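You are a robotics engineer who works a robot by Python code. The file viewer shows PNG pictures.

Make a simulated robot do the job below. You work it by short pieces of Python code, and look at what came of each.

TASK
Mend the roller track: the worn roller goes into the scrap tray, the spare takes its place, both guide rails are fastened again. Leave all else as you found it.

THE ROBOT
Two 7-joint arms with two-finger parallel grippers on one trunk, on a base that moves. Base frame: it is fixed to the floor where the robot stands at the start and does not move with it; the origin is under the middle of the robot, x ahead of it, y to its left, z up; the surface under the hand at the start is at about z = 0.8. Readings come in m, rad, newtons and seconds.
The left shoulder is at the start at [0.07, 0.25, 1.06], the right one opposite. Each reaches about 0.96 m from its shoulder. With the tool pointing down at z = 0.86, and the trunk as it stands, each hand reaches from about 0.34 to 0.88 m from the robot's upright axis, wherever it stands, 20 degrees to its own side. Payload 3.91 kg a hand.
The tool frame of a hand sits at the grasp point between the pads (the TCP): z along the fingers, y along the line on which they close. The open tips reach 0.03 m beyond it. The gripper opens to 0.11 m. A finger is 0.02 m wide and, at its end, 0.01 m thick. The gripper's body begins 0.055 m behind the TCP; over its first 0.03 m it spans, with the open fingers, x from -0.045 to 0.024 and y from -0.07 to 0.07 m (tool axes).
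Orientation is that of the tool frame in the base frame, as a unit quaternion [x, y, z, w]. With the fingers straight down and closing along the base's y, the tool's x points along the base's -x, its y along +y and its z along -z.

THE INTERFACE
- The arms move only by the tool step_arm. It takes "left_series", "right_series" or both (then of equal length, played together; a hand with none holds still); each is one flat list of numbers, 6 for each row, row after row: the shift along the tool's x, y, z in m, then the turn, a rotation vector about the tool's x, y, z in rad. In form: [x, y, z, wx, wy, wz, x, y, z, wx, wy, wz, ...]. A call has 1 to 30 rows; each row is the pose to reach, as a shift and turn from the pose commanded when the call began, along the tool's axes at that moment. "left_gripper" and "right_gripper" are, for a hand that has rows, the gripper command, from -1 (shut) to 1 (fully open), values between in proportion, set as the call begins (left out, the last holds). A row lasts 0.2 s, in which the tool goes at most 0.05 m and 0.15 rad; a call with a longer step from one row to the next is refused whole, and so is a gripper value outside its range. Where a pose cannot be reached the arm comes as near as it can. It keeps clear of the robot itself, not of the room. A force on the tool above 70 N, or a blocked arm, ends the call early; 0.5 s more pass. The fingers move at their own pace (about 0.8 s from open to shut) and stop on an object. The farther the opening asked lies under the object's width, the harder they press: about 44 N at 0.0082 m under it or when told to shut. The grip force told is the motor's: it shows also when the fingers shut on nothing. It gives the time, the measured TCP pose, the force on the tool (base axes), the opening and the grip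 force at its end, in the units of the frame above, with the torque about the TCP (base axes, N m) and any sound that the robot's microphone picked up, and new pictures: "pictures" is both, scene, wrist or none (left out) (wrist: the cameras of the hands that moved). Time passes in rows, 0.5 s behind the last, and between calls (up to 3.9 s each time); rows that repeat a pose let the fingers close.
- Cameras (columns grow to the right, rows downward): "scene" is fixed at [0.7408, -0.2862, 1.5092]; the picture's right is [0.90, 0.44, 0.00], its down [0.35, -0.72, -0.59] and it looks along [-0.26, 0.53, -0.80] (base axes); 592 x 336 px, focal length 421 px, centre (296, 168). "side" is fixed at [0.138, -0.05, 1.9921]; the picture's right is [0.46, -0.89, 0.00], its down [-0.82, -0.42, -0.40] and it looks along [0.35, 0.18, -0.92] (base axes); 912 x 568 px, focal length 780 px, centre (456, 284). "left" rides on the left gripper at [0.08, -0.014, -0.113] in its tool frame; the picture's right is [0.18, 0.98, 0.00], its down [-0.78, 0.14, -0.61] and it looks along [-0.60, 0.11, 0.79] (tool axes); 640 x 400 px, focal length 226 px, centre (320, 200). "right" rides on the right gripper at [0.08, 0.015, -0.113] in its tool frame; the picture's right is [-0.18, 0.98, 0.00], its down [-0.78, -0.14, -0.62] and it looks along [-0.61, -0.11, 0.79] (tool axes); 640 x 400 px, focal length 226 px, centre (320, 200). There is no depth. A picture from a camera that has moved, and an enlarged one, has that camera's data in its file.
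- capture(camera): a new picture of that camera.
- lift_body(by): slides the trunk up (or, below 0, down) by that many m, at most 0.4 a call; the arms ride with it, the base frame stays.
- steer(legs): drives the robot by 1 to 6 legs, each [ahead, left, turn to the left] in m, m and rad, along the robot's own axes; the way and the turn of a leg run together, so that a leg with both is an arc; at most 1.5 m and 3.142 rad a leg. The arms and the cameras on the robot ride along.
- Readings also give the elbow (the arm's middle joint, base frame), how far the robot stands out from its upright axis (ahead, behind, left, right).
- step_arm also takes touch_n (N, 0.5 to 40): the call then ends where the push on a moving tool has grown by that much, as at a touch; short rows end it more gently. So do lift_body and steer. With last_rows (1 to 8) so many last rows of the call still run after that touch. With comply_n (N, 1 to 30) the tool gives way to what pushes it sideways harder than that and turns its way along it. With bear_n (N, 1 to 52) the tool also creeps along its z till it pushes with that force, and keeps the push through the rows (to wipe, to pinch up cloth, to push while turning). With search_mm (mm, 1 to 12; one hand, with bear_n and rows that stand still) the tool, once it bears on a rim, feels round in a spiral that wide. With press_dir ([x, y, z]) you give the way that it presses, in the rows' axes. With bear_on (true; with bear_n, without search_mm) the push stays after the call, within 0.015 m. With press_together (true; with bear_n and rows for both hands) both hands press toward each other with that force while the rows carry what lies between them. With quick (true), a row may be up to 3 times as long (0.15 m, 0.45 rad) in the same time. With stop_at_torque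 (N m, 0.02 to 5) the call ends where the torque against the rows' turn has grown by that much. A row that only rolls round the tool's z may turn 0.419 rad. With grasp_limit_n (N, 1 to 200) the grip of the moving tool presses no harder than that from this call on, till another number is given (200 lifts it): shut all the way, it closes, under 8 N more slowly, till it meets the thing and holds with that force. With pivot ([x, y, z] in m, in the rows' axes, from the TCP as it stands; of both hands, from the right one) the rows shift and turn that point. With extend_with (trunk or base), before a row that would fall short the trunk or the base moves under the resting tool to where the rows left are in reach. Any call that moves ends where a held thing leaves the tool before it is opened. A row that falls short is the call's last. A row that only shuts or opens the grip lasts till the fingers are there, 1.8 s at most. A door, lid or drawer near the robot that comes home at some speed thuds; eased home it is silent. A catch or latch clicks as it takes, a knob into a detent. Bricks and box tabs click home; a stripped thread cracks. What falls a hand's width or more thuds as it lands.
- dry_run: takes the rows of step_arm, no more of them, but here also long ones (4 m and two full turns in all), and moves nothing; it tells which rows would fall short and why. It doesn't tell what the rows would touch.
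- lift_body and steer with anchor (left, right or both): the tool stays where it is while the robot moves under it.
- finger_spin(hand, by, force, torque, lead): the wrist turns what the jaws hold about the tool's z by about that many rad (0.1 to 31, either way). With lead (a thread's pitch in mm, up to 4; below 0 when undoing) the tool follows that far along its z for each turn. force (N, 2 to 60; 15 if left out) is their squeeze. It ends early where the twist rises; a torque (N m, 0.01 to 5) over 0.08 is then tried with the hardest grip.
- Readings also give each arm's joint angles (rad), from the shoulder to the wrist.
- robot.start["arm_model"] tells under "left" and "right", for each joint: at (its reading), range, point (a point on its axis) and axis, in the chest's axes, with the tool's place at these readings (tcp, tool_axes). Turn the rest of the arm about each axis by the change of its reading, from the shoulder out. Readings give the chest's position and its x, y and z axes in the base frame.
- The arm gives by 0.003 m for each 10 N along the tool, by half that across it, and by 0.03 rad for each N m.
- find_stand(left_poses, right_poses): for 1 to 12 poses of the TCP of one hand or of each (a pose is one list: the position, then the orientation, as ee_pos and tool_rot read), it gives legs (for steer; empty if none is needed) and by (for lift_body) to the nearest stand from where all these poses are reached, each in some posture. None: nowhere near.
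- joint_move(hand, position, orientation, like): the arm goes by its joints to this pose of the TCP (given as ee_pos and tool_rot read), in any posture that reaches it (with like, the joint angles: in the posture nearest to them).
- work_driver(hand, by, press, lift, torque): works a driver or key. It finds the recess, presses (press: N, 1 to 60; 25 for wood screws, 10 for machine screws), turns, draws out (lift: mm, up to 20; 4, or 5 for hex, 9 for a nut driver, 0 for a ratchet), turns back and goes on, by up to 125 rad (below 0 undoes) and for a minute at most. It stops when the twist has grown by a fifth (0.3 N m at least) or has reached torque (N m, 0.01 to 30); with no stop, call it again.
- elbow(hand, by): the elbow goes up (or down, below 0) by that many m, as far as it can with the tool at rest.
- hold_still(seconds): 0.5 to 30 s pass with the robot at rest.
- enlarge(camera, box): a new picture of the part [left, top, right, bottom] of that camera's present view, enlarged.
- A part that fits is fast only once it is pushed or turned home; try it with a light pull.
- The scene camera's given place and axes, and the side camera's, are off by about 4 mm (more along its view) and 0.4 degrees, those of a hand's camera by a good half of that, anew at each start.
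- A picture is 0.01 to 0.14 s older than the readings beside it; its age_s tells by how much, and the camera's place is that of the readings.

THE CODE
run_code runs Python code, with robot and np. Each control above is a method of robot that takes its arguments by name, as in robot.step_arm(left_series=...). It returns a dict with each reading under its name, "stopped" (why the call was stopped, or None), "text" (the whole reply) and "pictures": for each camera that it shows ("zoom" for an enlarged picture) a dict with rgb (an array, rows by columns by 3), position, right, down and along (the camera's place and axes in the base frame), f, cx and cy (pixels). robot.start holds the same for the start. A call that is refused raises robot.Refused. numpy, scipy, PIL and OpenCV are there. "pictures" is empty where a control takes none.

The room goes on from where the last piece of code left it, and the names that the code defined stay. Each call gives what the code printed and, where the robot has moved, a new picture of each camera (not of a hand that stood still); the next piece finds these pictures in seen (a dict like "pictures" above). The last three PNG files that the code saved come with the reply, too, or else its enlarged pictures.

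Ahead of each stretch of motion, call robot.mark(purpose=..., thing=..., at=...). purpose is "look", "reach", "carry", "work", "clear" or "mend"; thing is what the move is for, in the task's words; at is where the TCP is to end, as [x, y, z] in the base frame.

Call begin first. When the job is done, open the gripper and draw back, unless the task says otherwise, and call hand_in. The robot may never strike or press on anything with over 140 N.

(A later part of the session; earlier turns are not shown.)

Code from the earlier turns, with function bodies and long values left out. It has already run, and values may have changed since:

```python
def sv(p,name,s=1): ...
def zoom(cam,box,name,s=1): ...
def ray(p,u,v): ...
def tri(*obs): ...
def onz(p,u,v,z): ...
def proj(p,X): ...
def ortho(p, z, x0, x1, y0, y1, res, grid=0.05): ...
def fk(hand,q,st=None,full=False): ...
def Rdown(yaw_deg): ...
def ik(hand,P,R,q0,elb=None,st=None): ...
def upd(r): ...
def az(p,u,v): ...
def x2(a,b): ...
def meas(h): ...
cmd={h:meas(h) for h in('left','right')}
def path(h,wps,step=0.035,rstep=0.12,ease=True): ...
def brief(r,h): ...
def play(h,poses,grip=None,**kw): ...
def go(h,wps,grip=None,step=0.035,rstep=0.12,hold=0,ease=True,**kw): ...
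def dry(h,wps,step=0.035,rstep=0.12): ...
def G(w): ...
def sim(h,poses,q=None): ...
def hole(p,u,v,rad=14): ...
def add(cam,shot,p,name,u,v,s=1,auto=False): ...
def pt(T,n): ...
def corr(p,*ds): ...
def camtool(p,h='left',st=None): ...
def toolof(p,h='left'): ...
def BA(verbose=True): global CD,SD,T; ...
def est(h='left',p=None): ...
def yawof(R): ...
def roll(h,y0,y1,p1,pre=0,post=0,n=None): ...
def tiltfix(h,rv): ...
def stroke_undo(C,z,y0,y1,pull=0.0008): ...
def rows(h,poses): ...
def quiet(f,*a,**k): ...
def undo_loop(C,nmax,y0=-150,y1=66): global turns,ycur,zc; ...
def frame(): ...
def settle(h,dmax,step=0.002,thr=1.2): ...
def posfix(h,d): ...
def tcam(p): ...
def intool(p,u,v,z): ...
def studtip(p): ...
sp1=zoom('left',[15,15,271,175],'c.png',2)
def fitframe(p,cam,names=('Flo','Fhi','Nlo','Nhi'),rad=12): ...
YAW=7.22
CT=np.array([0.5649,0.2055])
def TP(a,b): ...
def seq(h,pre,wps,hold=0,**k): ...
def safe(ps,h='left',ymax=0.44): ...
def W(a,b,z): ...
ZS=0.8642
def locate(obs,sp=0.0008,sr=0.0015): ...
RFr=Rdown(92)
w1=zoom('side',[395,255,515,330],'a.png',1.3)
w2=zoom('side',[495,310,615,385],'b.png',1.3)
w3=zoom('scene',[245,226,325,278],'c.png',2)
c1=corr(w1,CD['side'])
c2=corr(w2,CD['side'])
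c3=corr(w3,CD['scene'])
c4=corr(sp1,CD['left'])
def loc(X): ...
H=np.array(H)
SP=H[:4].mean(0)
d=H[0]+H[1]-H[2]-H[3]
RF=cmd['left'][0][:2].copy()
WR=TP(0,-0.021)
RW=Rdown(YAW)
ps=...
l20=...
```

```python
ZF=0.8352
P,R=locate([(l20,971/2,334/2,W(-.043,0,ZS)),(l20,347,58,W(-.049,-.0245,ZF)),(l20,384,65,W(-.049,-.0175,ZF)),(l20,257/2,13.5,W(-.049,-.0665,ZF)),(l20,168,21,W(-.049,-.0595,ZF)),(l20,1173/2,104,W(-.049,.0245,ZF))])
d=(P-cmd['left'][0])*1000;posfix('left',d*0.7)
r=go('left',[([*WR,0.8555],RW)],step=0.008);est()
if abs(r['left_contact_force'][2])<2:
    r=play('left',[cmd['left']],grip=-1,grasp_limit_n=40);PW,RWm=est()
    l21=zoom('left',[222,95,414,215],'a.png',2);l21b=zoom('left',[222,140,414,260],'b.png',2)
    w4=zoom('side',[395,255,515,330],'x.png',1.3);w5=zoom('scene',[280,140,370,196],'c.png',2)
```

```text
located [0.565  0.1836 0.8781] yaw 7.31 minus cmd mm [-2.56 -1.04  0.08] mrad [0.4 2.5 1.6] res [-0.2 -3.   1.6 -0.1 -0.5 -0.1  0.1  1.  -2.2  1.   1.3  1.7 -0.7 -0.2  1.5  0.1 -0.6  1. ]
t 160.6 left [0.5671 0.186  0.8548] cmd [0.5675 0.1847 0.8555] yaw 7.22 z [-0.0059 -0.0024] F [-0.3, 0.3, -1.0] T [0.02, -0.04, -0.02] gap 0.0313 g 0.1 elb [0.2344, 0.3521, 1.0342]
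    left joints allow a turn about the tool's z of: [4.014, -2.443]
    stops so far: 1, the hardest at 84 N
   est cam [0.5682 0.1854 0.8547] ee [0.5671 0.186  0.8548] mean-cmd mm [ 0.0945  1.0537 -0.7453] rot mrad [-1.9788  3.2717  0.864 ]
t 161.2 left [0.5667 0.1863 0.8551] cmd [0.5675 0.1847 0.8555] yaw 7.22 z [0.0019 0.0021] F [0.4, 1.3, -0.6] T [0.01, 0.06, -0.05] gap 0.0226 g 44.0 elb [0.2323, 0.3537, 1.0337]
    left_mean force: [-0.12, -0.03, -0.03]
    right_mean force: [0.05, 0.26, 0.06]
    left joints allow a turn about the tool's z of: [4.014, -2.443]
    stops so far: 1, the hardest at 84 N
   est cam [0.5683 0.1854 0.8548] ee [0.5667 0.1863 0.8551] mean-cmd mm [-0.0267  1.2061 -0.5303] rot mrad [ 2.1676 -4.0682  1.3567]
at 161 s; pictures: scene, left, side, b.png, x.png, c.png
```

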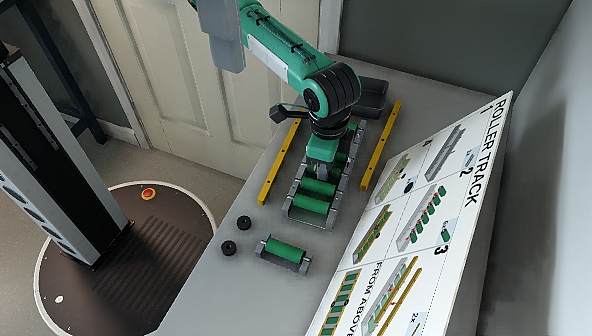

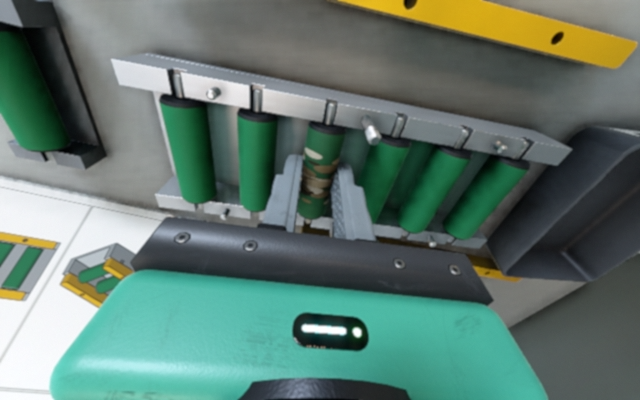

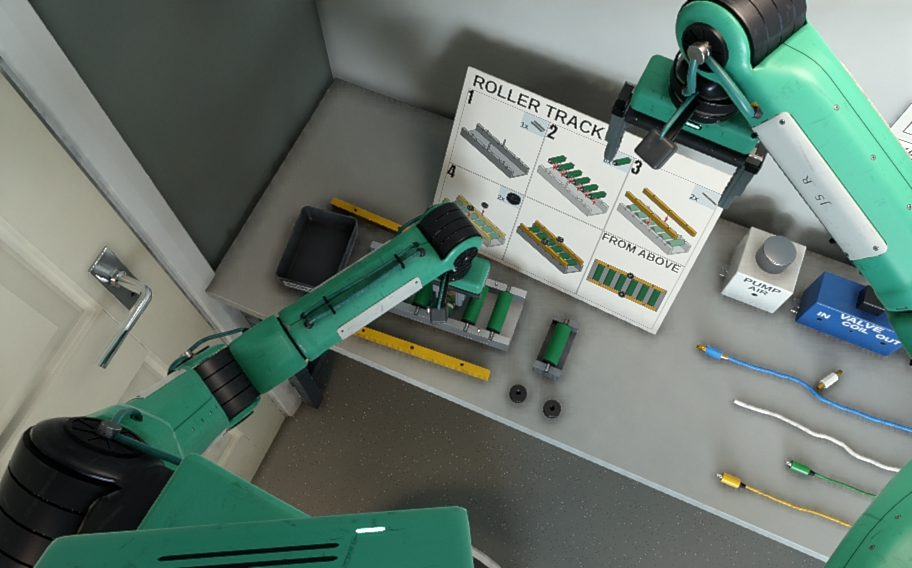

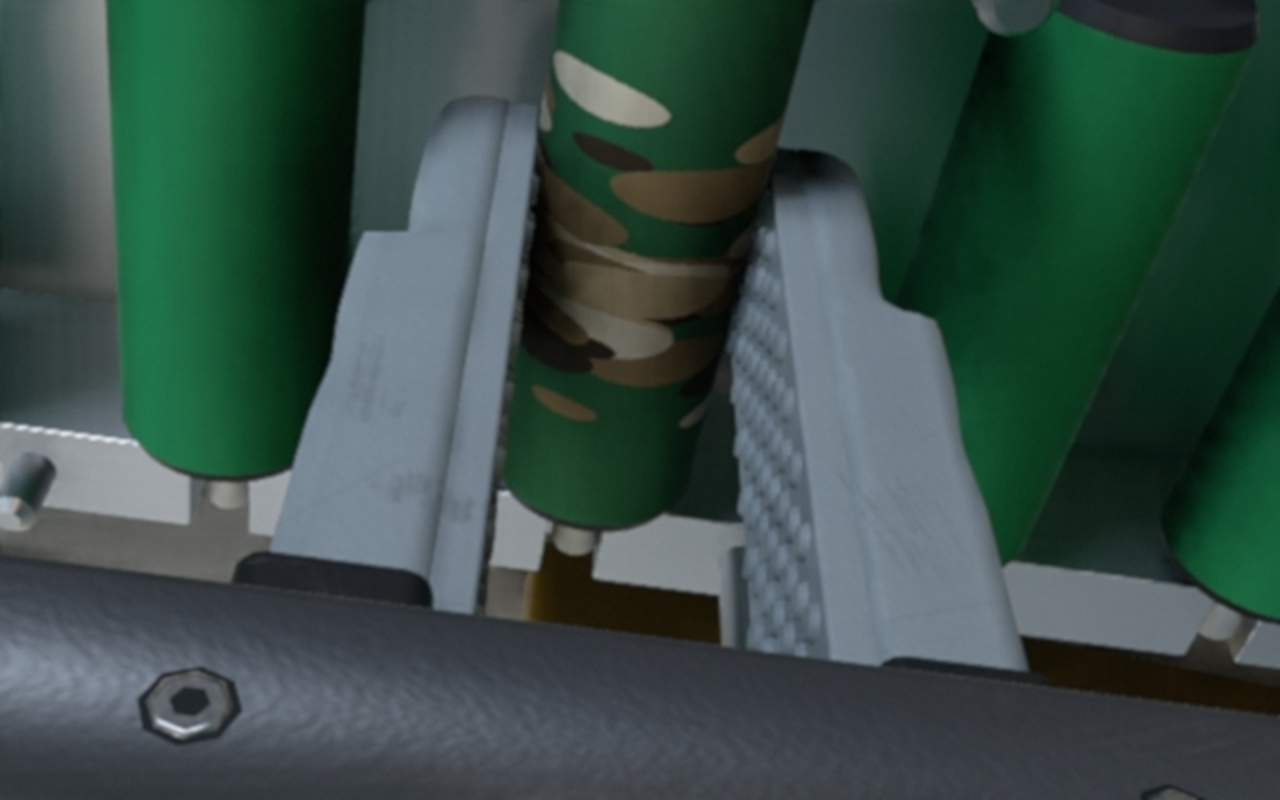

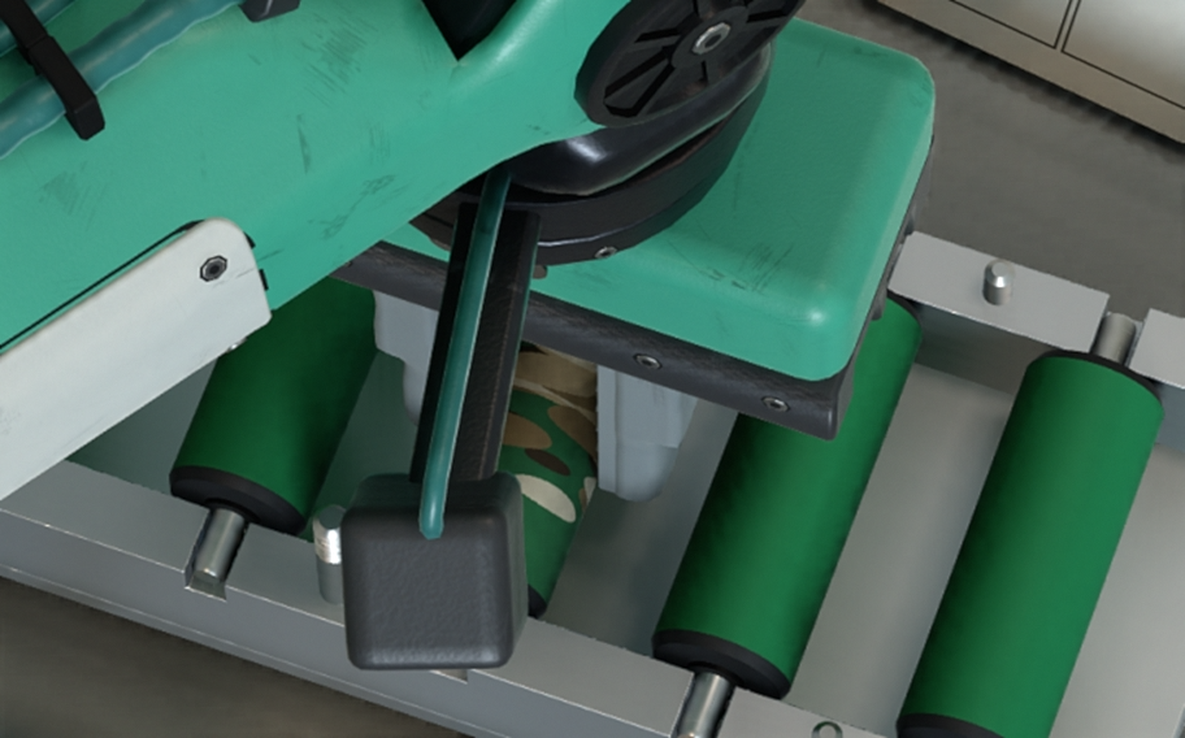

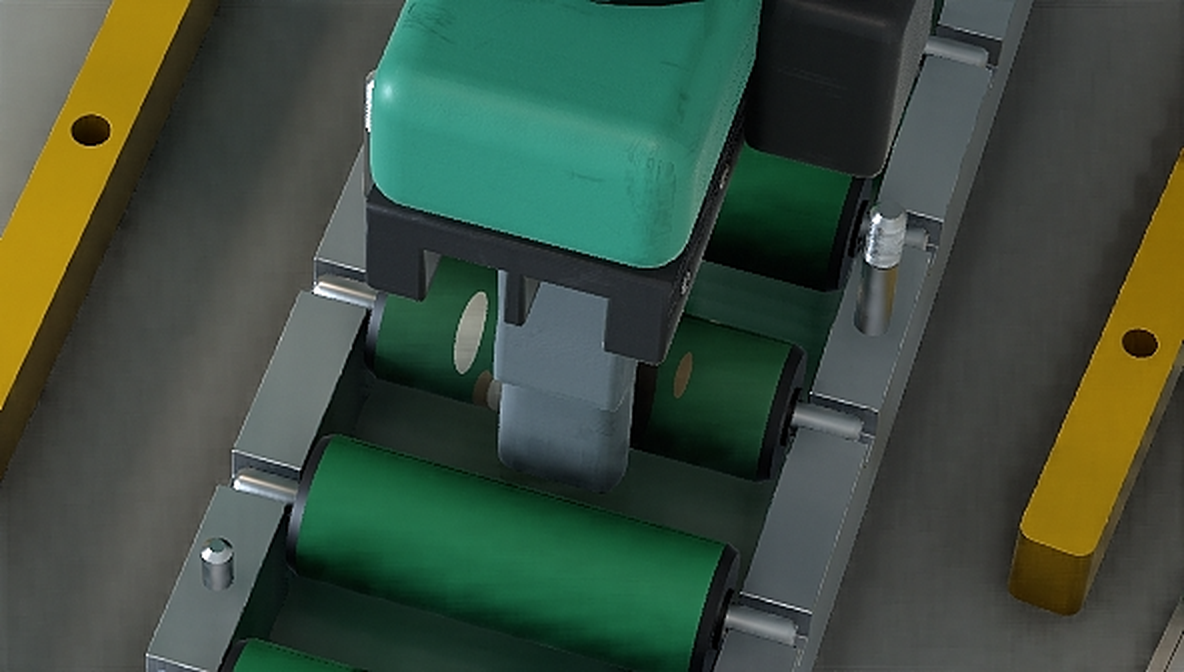

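```python
sv(l21,'a.png',2)
TR=np.array([0.546,0.418]);RT=Rdown(14)
ps=seq('left',[],[([*WR,0.872],RW,0.005),([*WR,0.905],RW,0.015),([*(WR+[-0.002,0.02]),0.912],RW,0.02),([*(TR-[0,0.025]),0.905],RT),([*TR,0.88],RT,0.025),([*TR,0.848],RT,0.015),([*TR,0.8385],RT,0.004)],hold=2)
if safe(ps,ymax=0.44):
    robot.mark(purpose='carry',thing='worn roller',at=[*TR,0.8385])
    r=play('left',ps);est()
```

```text
21 every row is in reach pred elbow [0.1799 0.4619 1.0649] max y 0.473
at 161 s; pictures: scene, side, a.png
```

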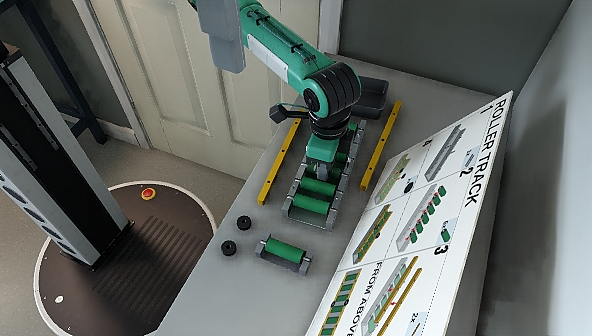

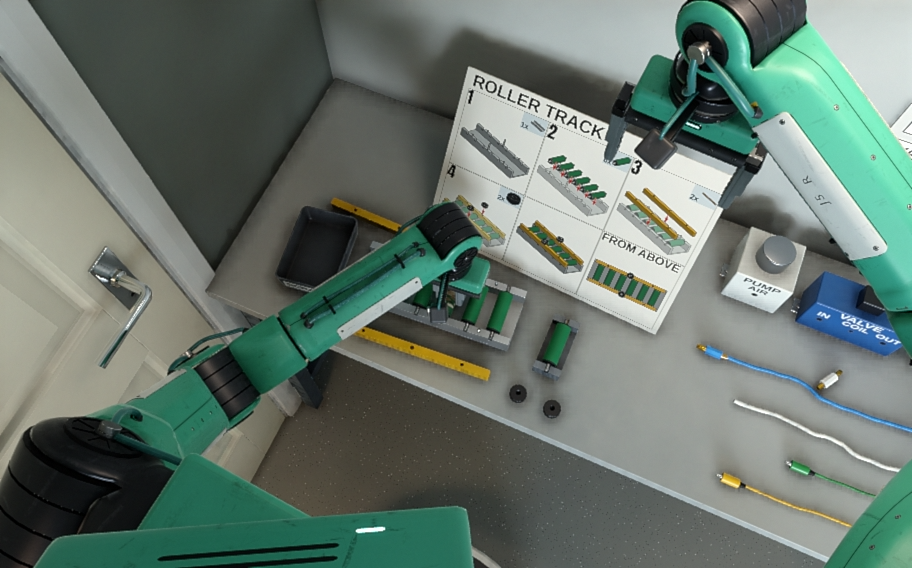

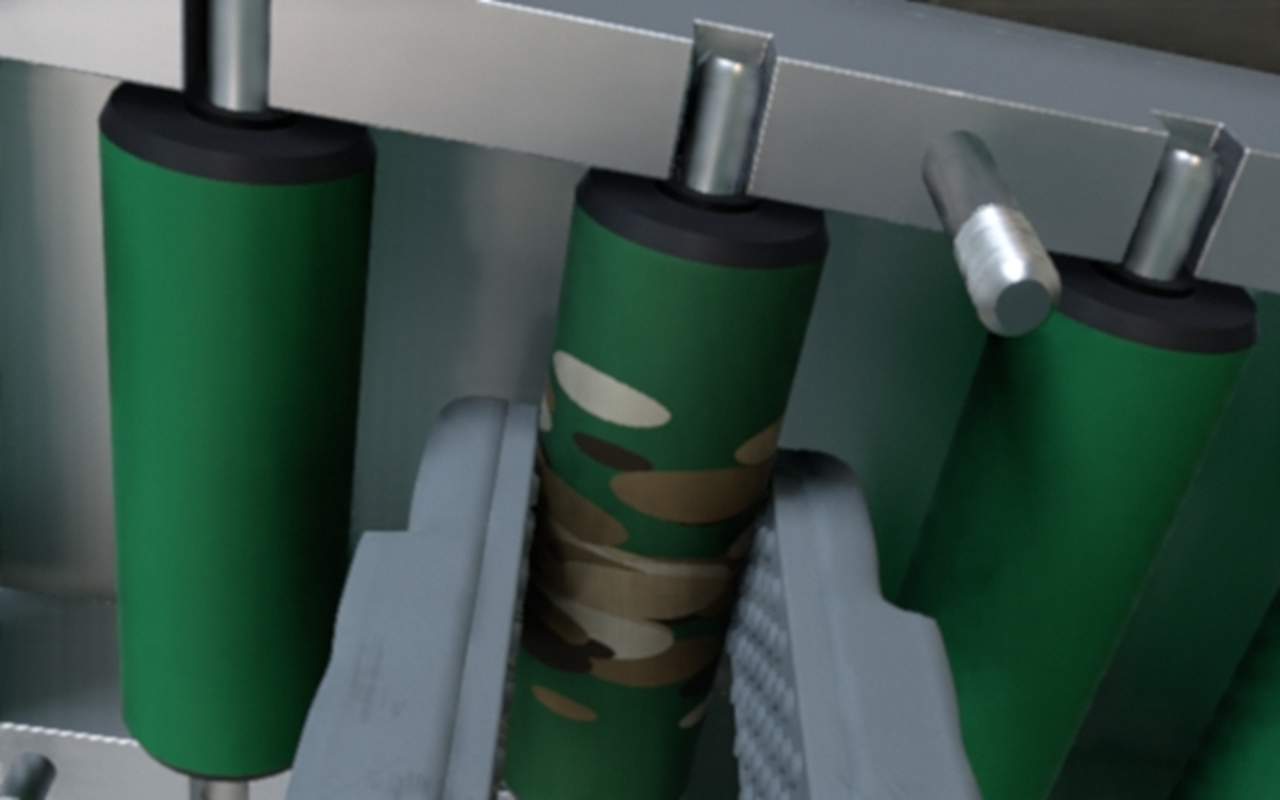

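```python
robot.mark(purpose='carry',thing='worn roller',at=[*TR,0.8385])
r=go('left',[([*WR,0.872],RW,0.005),([*WR,0.909],RW,0.015)]);est()
l22=zoom('left',[222,95,414,215],'a.png',2)
r=upd(robot.elbow(hand='left',by=-0.02));brief(r,'left');P,R=est()
if np.linalg.norm(P-cmd['left'][0])>0.003: cmd['left']=(P,R)
ps=seq('left',[],[([*(WR+[-0.002,0.02]),0.912],RW,0.02),([*(TR-[0,0.025]),0.905],RT),([*TR,0.88],RT,0.025),([*TR,0.848],RT,0.015),([*TR,0.8385],RT,0.004)],hold=2)
if safe(ps,ymax=0.435):
    r=play('left',ps);est()
```

```text
t 163.0 left [0.5682 0.1875 0.9085] cmd [0.5675 0.1847 0.909 ] yaw 7.45 z [-0.0019 -0.0021] F [0.4, -0.6, -0.7] T [0.0, 0.03, -0.03] gap 0.0226 g 43.8 elb [0.2392, 0.3633, 1.0416]
    left joints allow a turn about the tool's z of: [4.014, -2.443]
    stops so far: 1, the hardest at 84 N
   est cam [0.5682 0.1856 0.9085] ee [0.5682 0.1875 0.9085] mean-cmd mm [ 0.6407  1.9016 -0.4983] rot mrad [-1.6997  1.3623  2.6083]
t 163.7 left [0.5672 0.1854 0.9078] cmd [0.5675 0.1847 0.909 ] yaw 7.45 z [-0.0019 -0.0021] F [0.4, 1.0, -0.4] T [0.04, 0.01, -0.02] gap 0.0226 g 43.8 elb [0.2268, 0.326, 1.029]
    stops so far: 1, the hardest at 84 N
   est cam [0.5669 0.185  0.9068] ee [0.5672 0.1854 0.9078] mean-cmd mm [-0.4965  0.5349 -1.7196] rot mrad [-2.3186  0.7979  2.6484]
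16 every row is in reach pred elbow [0.176  0.4289 1.0457] max y 0.437
at 164 s; pictures: scene, left, side, a.png
```

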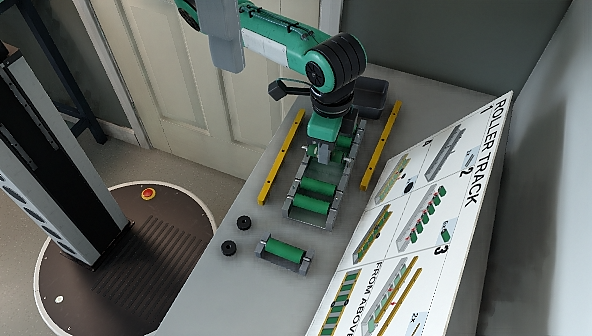

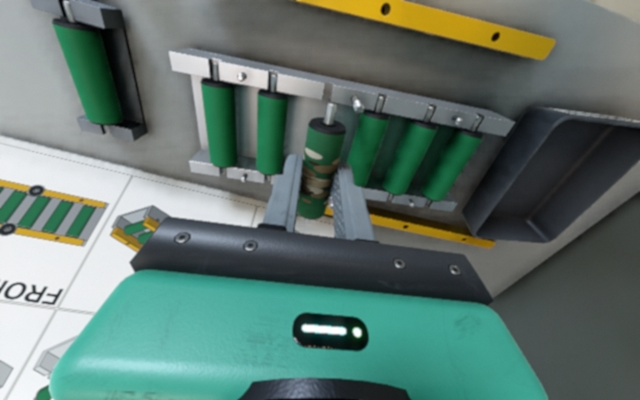

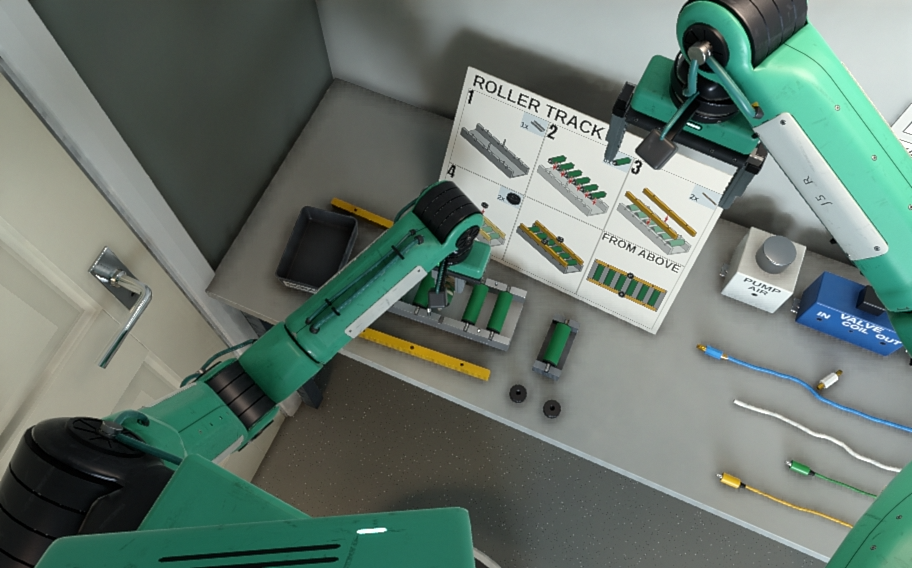

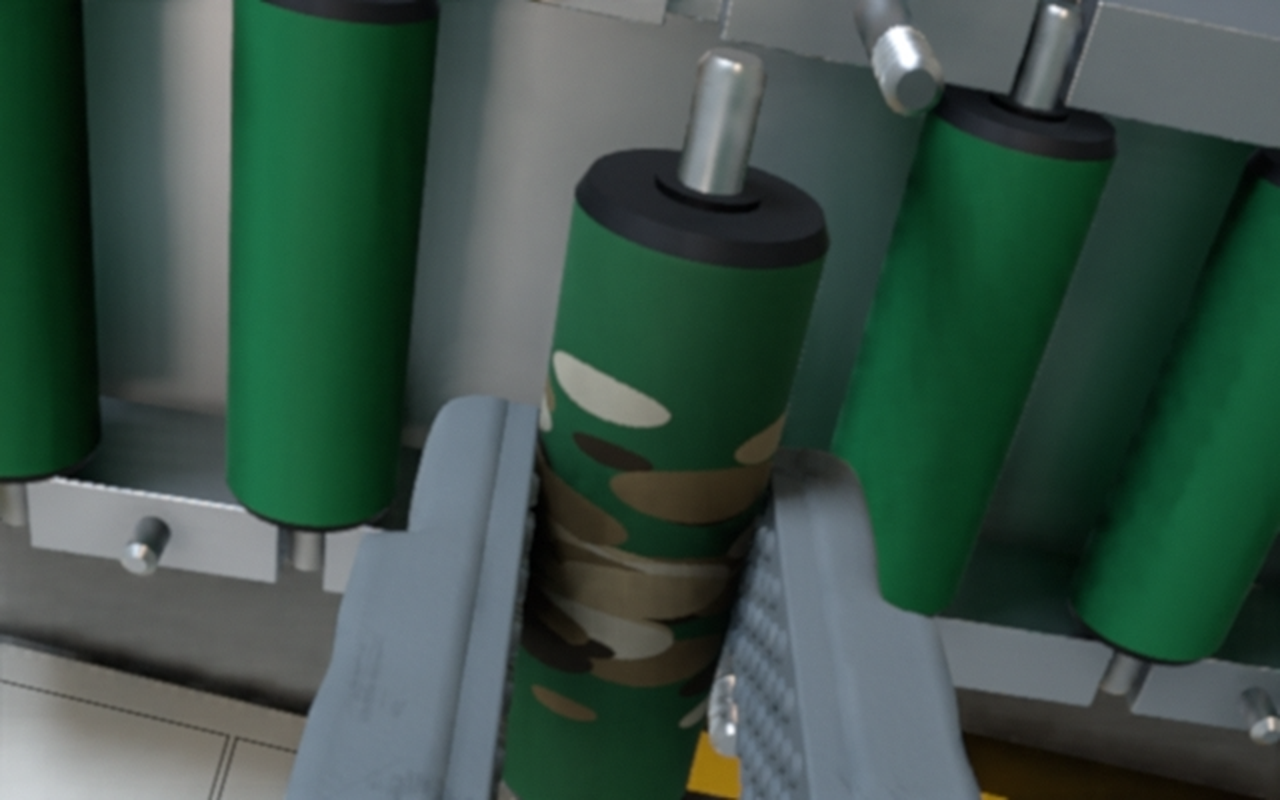

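```python
TR=np.array([0.548,0.418]);RT=Rdown(28)
ps=seq('left',[],[([*(WR+[-0.002,0.02]),0.912],Rdown(9),0.02),([*(TR-[0,0.025]),0.905],RT),([*TR,0.88],RT,0.025),([*TR,0.848],RT,0.015),([*TR,0.839],RT,0.004)],hold=2)
if safe(ps,ymax=0.435):
    r=play('left',ps);est();zoom('left',[190,60,450,222],'a.png',1.5)
```

```text
16 every row is in reach pred elbow [0.1776 0.4131 1.0383] max y 0.421
t 167.0 left [0.5487 0.4194 0.8405] cmd [0.548 0.418 0.839] yaw 28.02 z [ 0.0029 -0.0034] F [0.0, 0.2, 7.2] T [0.01, 0.04, -0.02] gap 0.0226 g 44.0 elb [0.1746, 0.4133, 1.0368]
    left_mean force: [0.71, 0.61, 6.0]
    right_mean force: [0.06, -0.18, -0.55]
    left joints allow a turn about the tool's z of: [3.84, -3.142]
    stops so far: 1, the hardest at 84 N
   est cam [0.55   0.4198 0.8398] ee [0.5487 0.4194 0.8405] mean-cmd mm [1.3374 1.6157 1.1505] rot mrad [-1.4166 -2.81    0.6172]
at 167 s; pictures: scene, left, side, a.png
```

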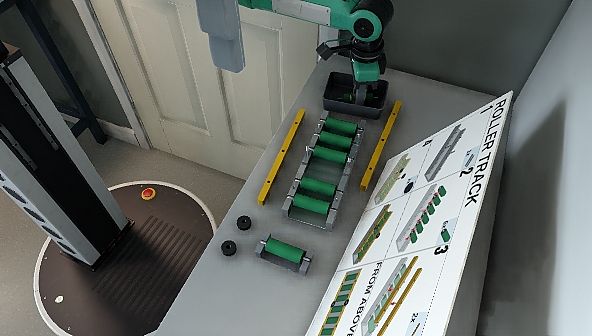

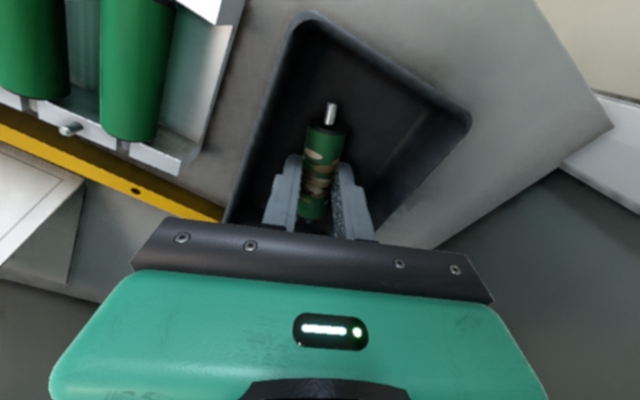

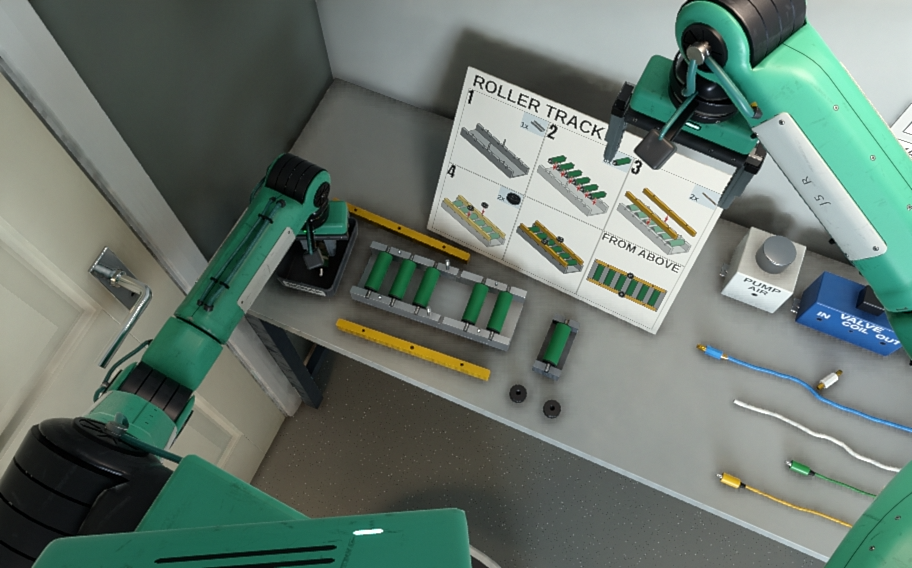

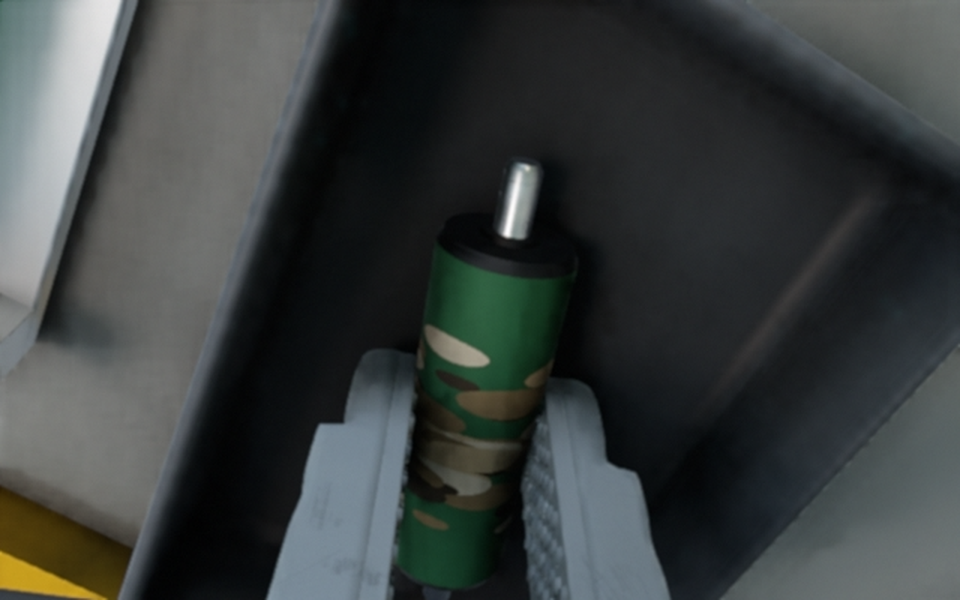

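```python
posfix('left',[0.4,1.0,-0.7])
SP=SP[:2];RS=Rdown(3.45)
ps=seq('left',[(np.array([*TR,0.8402]),RT)]*3,[([*TR,0.868],RT,0.02),([*(TR-[0,0.008]),0.895],Rdown(26)),([0.552,0.36,0.912],Rdown(22)),([0.568,0.14,0.912],Rdown(10)),([*(SP+[0,0.012]),0.888],RS),([*SP,0.868],RS,0.02),([*SP,0.853],RS,0.012)],step=0.045)
if safe(ps):
    robot.mark(purpose='reach',thing='spare roller',at=[*SP,0.8425])
    r=play('left',ps,grip=G(0.036));P,R=est()
    l23=zoom('left',[222,80,414,200],'a.png',2);l24=zoom('left',[222,140,414,260],'b.png',2)
```

```text
18 every row is in reach pred elbow [0.2653 0.2028 1.0396] max y 0.419
t 171.6 left [ 0.5747 -0.0012  0.8525] cmd [ 0.5741 -0.002   0.853 ] yaw 3.44 z [-0.0021  0.0019] F [-0.5, 0.1, 0.4] T [0.0, 0.02, 0.03] gap 0.0356 g 0.0 elb [0.2602, 0.2016, 1.0364]
    left joints allow a turn about the tool's z of: [4.189, -0.524]
    stops so far: 1, the hardest at 84 N
   est cam [ 0.5741 -0.0011  0.8538] ee [ 0.5747 -0.0012  0.8525] mean-cmd mm [0.3411 0.8684 0.1626] rot mrad [ 1.5128  2.2748 -0.4364]
at 172 s; pictures: scene, left, side, a.png, b.png
```

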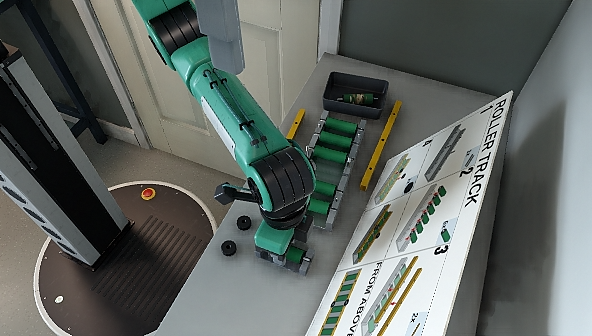

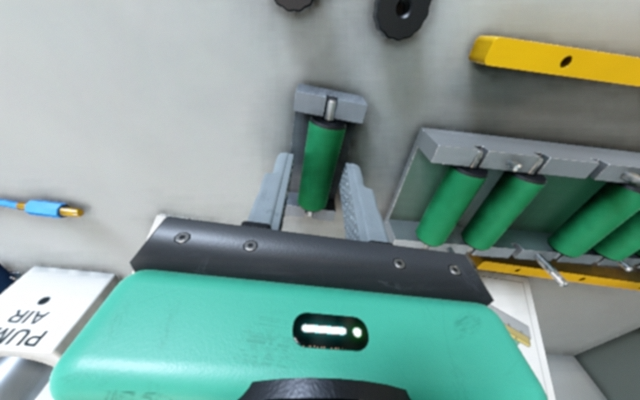

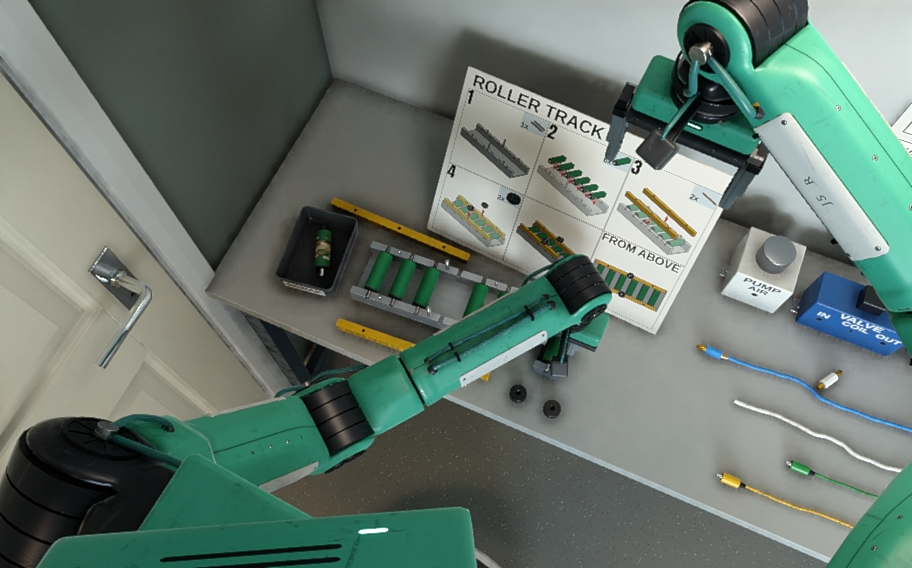

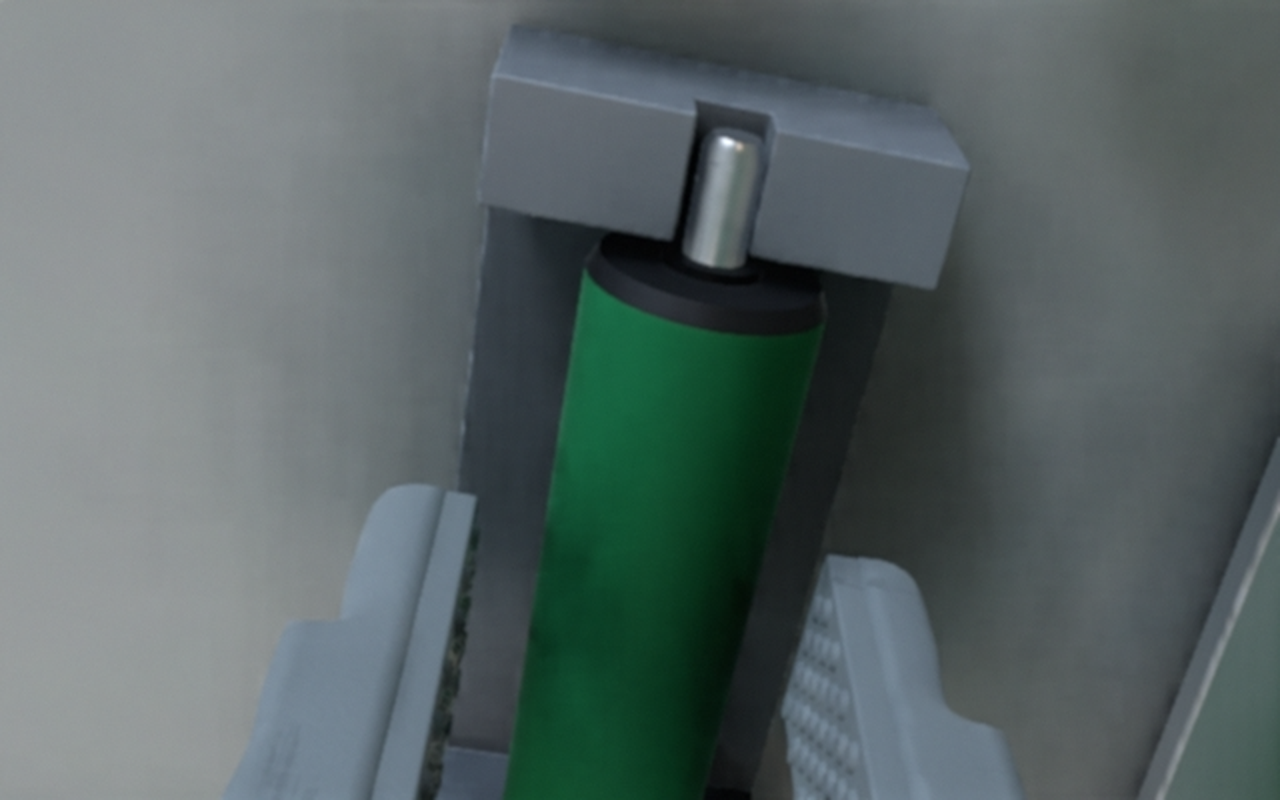

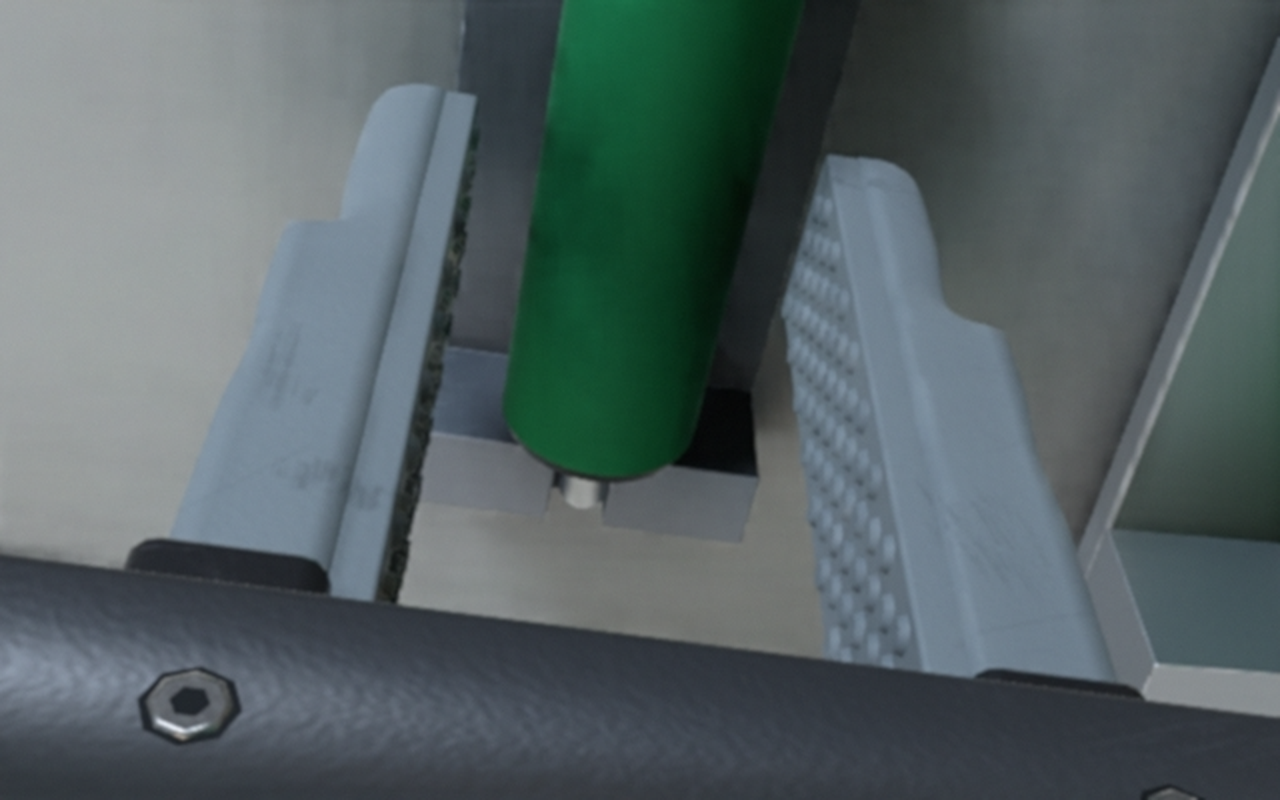

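```python
a0=intool(l22,733/2,24,0.0235);b0=intool(l21b,286,278,0.0235);L0=np.linalg.norm(a0-b0);print(a0,b0,L0)
from scipy.optimize import brentq
def rollerin(pa,ua,pb,ub):
    z=brentq(lambda z:np.linalg.norm(intool(pa,*ua,z)-intool(pb,*ub,z))-L0,0,0.08)
    a,b=intool(pa,*ua,z),intool(pb,*ub,z);print('rel. to worn mm',(a-a0)*1000,(b-b0)*1000);return (a+b-a0-b0)/2
d=rollerin(l23,(735/2,64),l24,(581/2,254))
g=cmd['left'][0]+RS@d;print(g)
assert abs(g[2]-0.8425)<0.003
r=go('left',[(g,RS)],step=0.006,grip=G(0.031))
r=play('left',[cmd['left']],grip=-1,grasp_limit_n=40);est()
l25=zoom('left',[222,95,414,215],'a.png',2);l25b=zoom('left',[222,140,414,260],'b.png',2)
```

```text
[ 0.0487 -0.0005  0.0235] [-0.0479 -0.      0.0235] 0.09660960087347709
rel. to worn mm [-0.6451  0.7367  9.8166] [-0.6445  0.8428  9.8166]
[ 0.5747 -0.0012  0.8432]
t 172.4 left [ 0.5742 -0.0012  0.8421] cmd [ 0.5747 -0.0012  0.8432] yaw 3.44 z [-0.0021  0.0019] F [0.0, -0.4, -0.2] T [0.0, -0.01, -0.01] gap 0.0315 g 0.2 elb [0.2582, 0.2032, 1.0359]
    left joints allow a turn about the tool's z of: [4.189, -0.524]
    stops so far: 1, the hardest at 84 N
t 173.0 left [ 0.5745 -0.0008  0.8422] cmd [ 0.5747 -0.0012  0.8432] yaw 3.44 z [ 0.0002 -0.008 ] F [-0.2, -1.0, -0.7] T [-0.02, -0.01, 0.0] gap 0.0225 g 44.1 elb [0.2644, 0.2042, 1.0333]
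    left_mean force: [0.16, -0.77, -0.32]
    right_mean force: [0.21, 0.22, 0.24]
    left joints allow a turn about the tool's z of: [4.189, -0.524]
    stops so far: 1, the hardest at 84 N
   est cam [ 0.5744 -0.0012  0.8418] ee [ 0.5745 -0.0008  0.8422] mean-cmd mm [-0.218   0.1567 -1.1704] rot mrad [-6.9266 -0.3398 -1.6133]
at 173 s; pictures: scene, left, side, a.png, b.png
```

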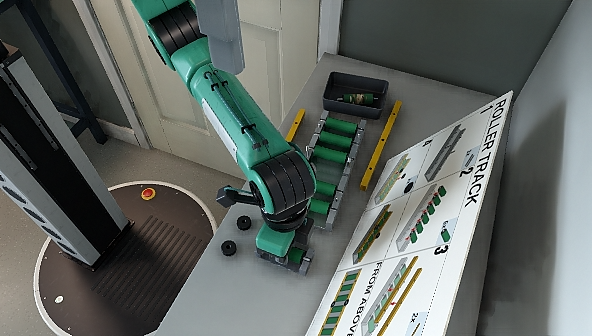

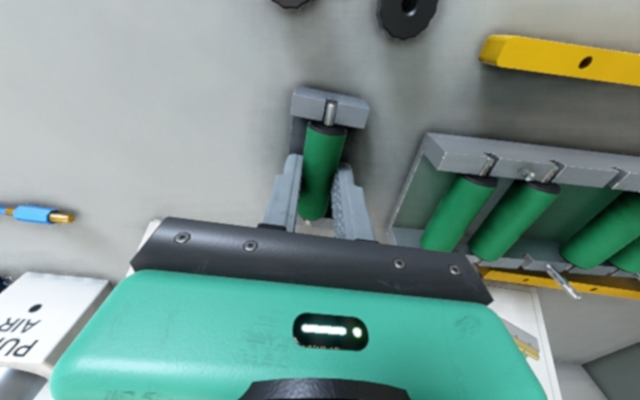

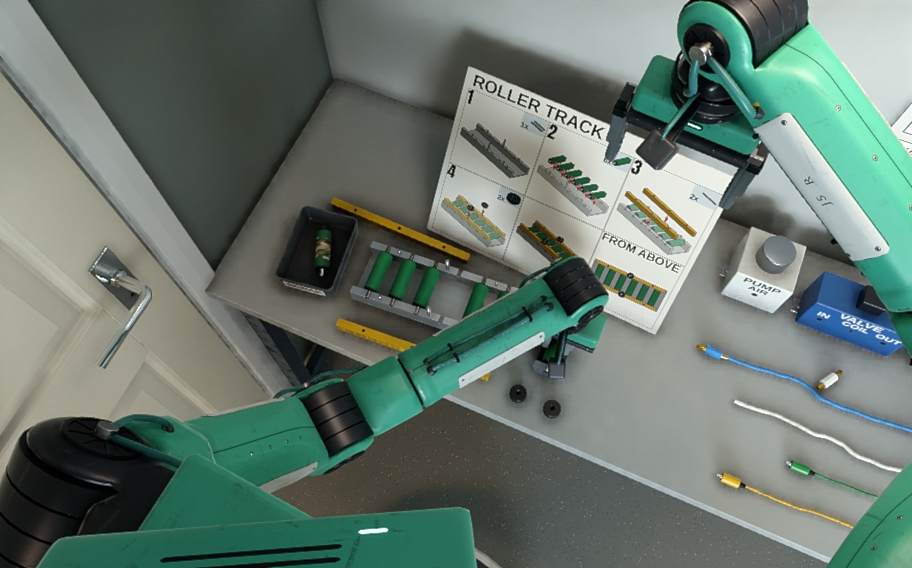

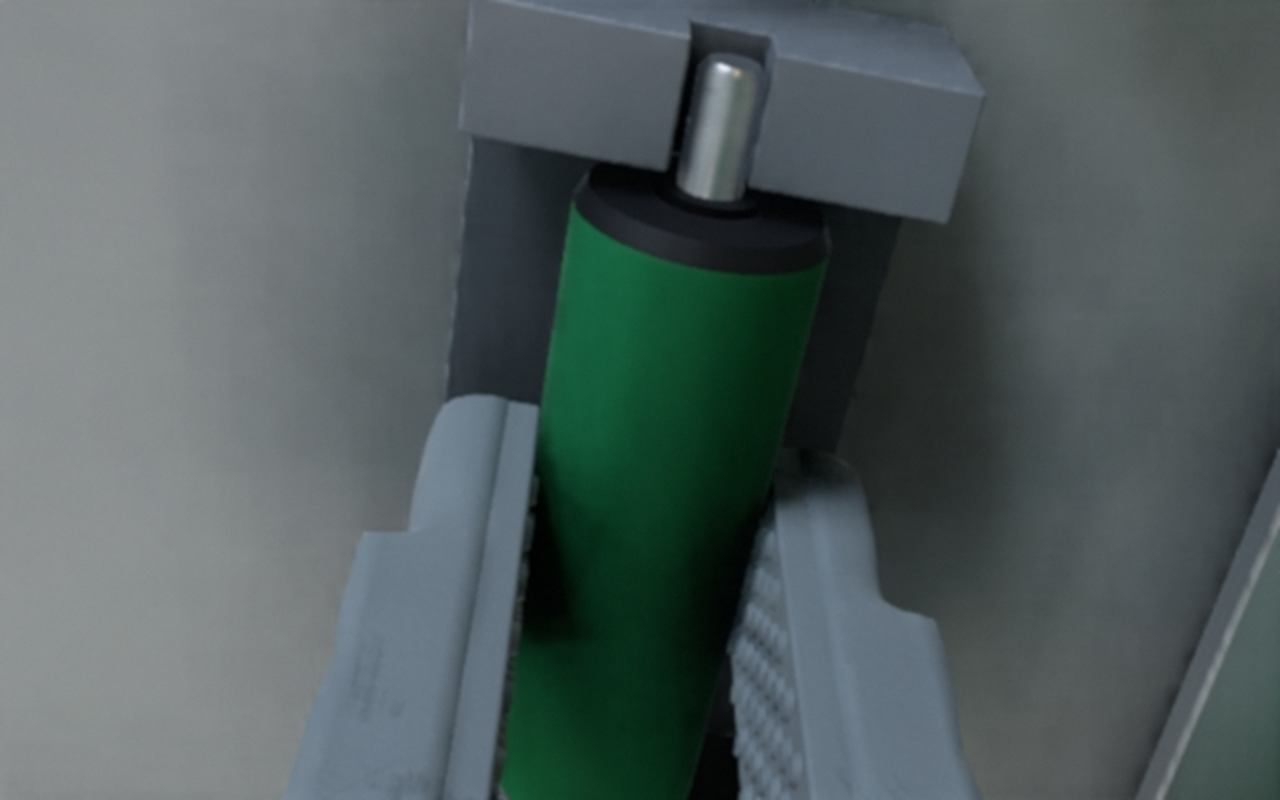

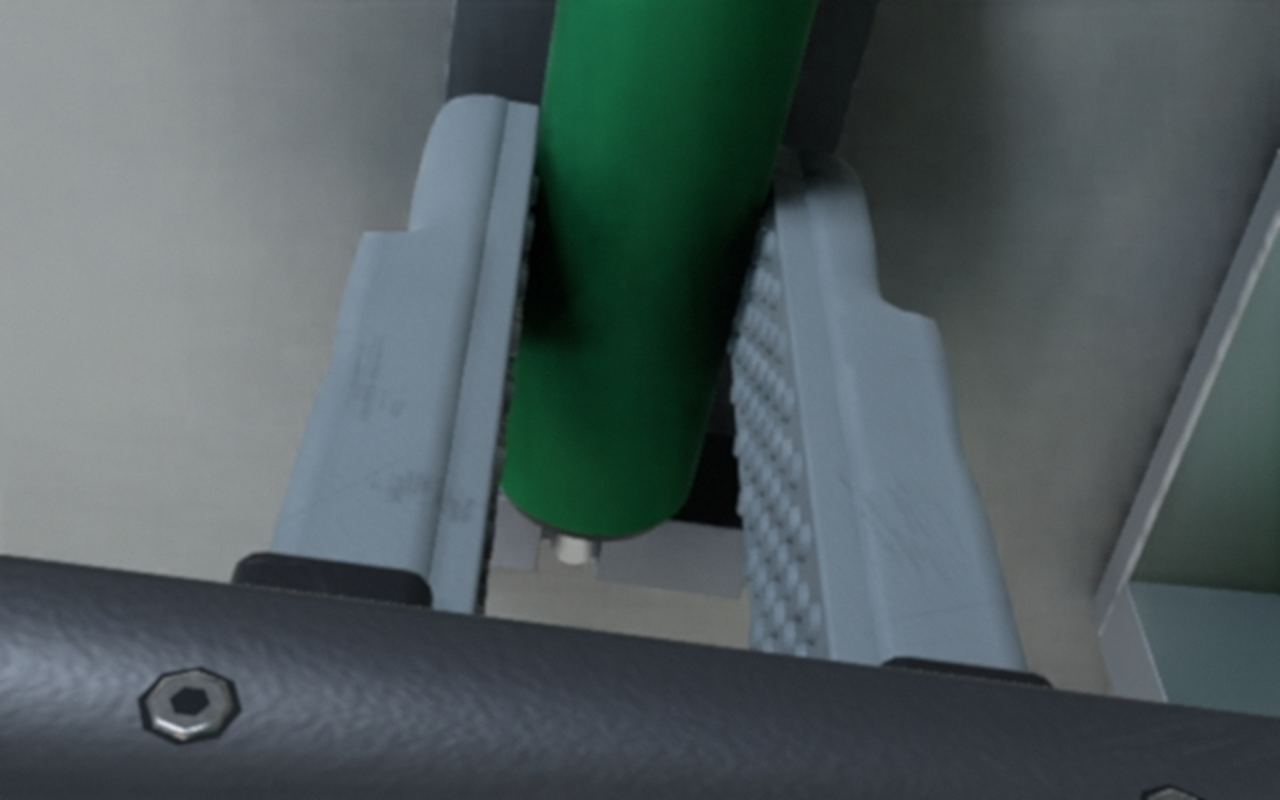

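```python
dS=rollerin(l25,(730/2,53/2),l25b,(286,282))
g=cmd['left'][0]
robot.mark(purpose='carry',thing='spare roller',at=[*WR,0.854])
ps=seq('left',[],[([g[0],g[1],0.858],RS,0.005),([g[0],g[1]+0.003,0.882],RS,0.015),([0.573,0.05,0.9],Rdown(4.5)),([*(WR-[0,0.012]),0.9],RW),([*WR,0.888],RW,0.015),([*WR,0.873],RW,0.008)])
if safe(ps):
    r=play('left',ps);est()
    l26=zoom('left',[222,80,414,200],'a.png',2);l26b=zoom('left',[222,140,414,260],'b.png',2);w6=zoom('scene',[280,140,370,196],'c.png',2)
```

```text
rel. to worn mm [-0.1312 -0.2861 -1.2804] [-0.1288  0.0758 -1.2804]
14 every row is in reach pred elbow [0.2244 0.3189 1.0241] max y 0.32
t 176.6 left [0.5672 0.1851 0.8725] cmd [0.5675 0.1847 0.873 ] yaw 7.00 z [-0.002  -0.0001] F [-1.0, 1.0, -0.7] T [0.03, 0.05, 0.0] gap 0.0225 g 43.8 elb [0.2215, 0.3224, 1.0199]
    left joints allow a turn about the tool's z of: [4.014, -1.745]
    stops so far: 1, the hardest at 84 N
   est cam [0.5691 0.1847 0.8722] ee [0.5672 0.1851 0.8725] mean-cmd mm [ 0.5873  0.2188 -0.6682] rot mrad [ 0.078   1.9269 -3.5979]
at 177 s; pictures: scene, left, side, a.png, b.png, c.png
```

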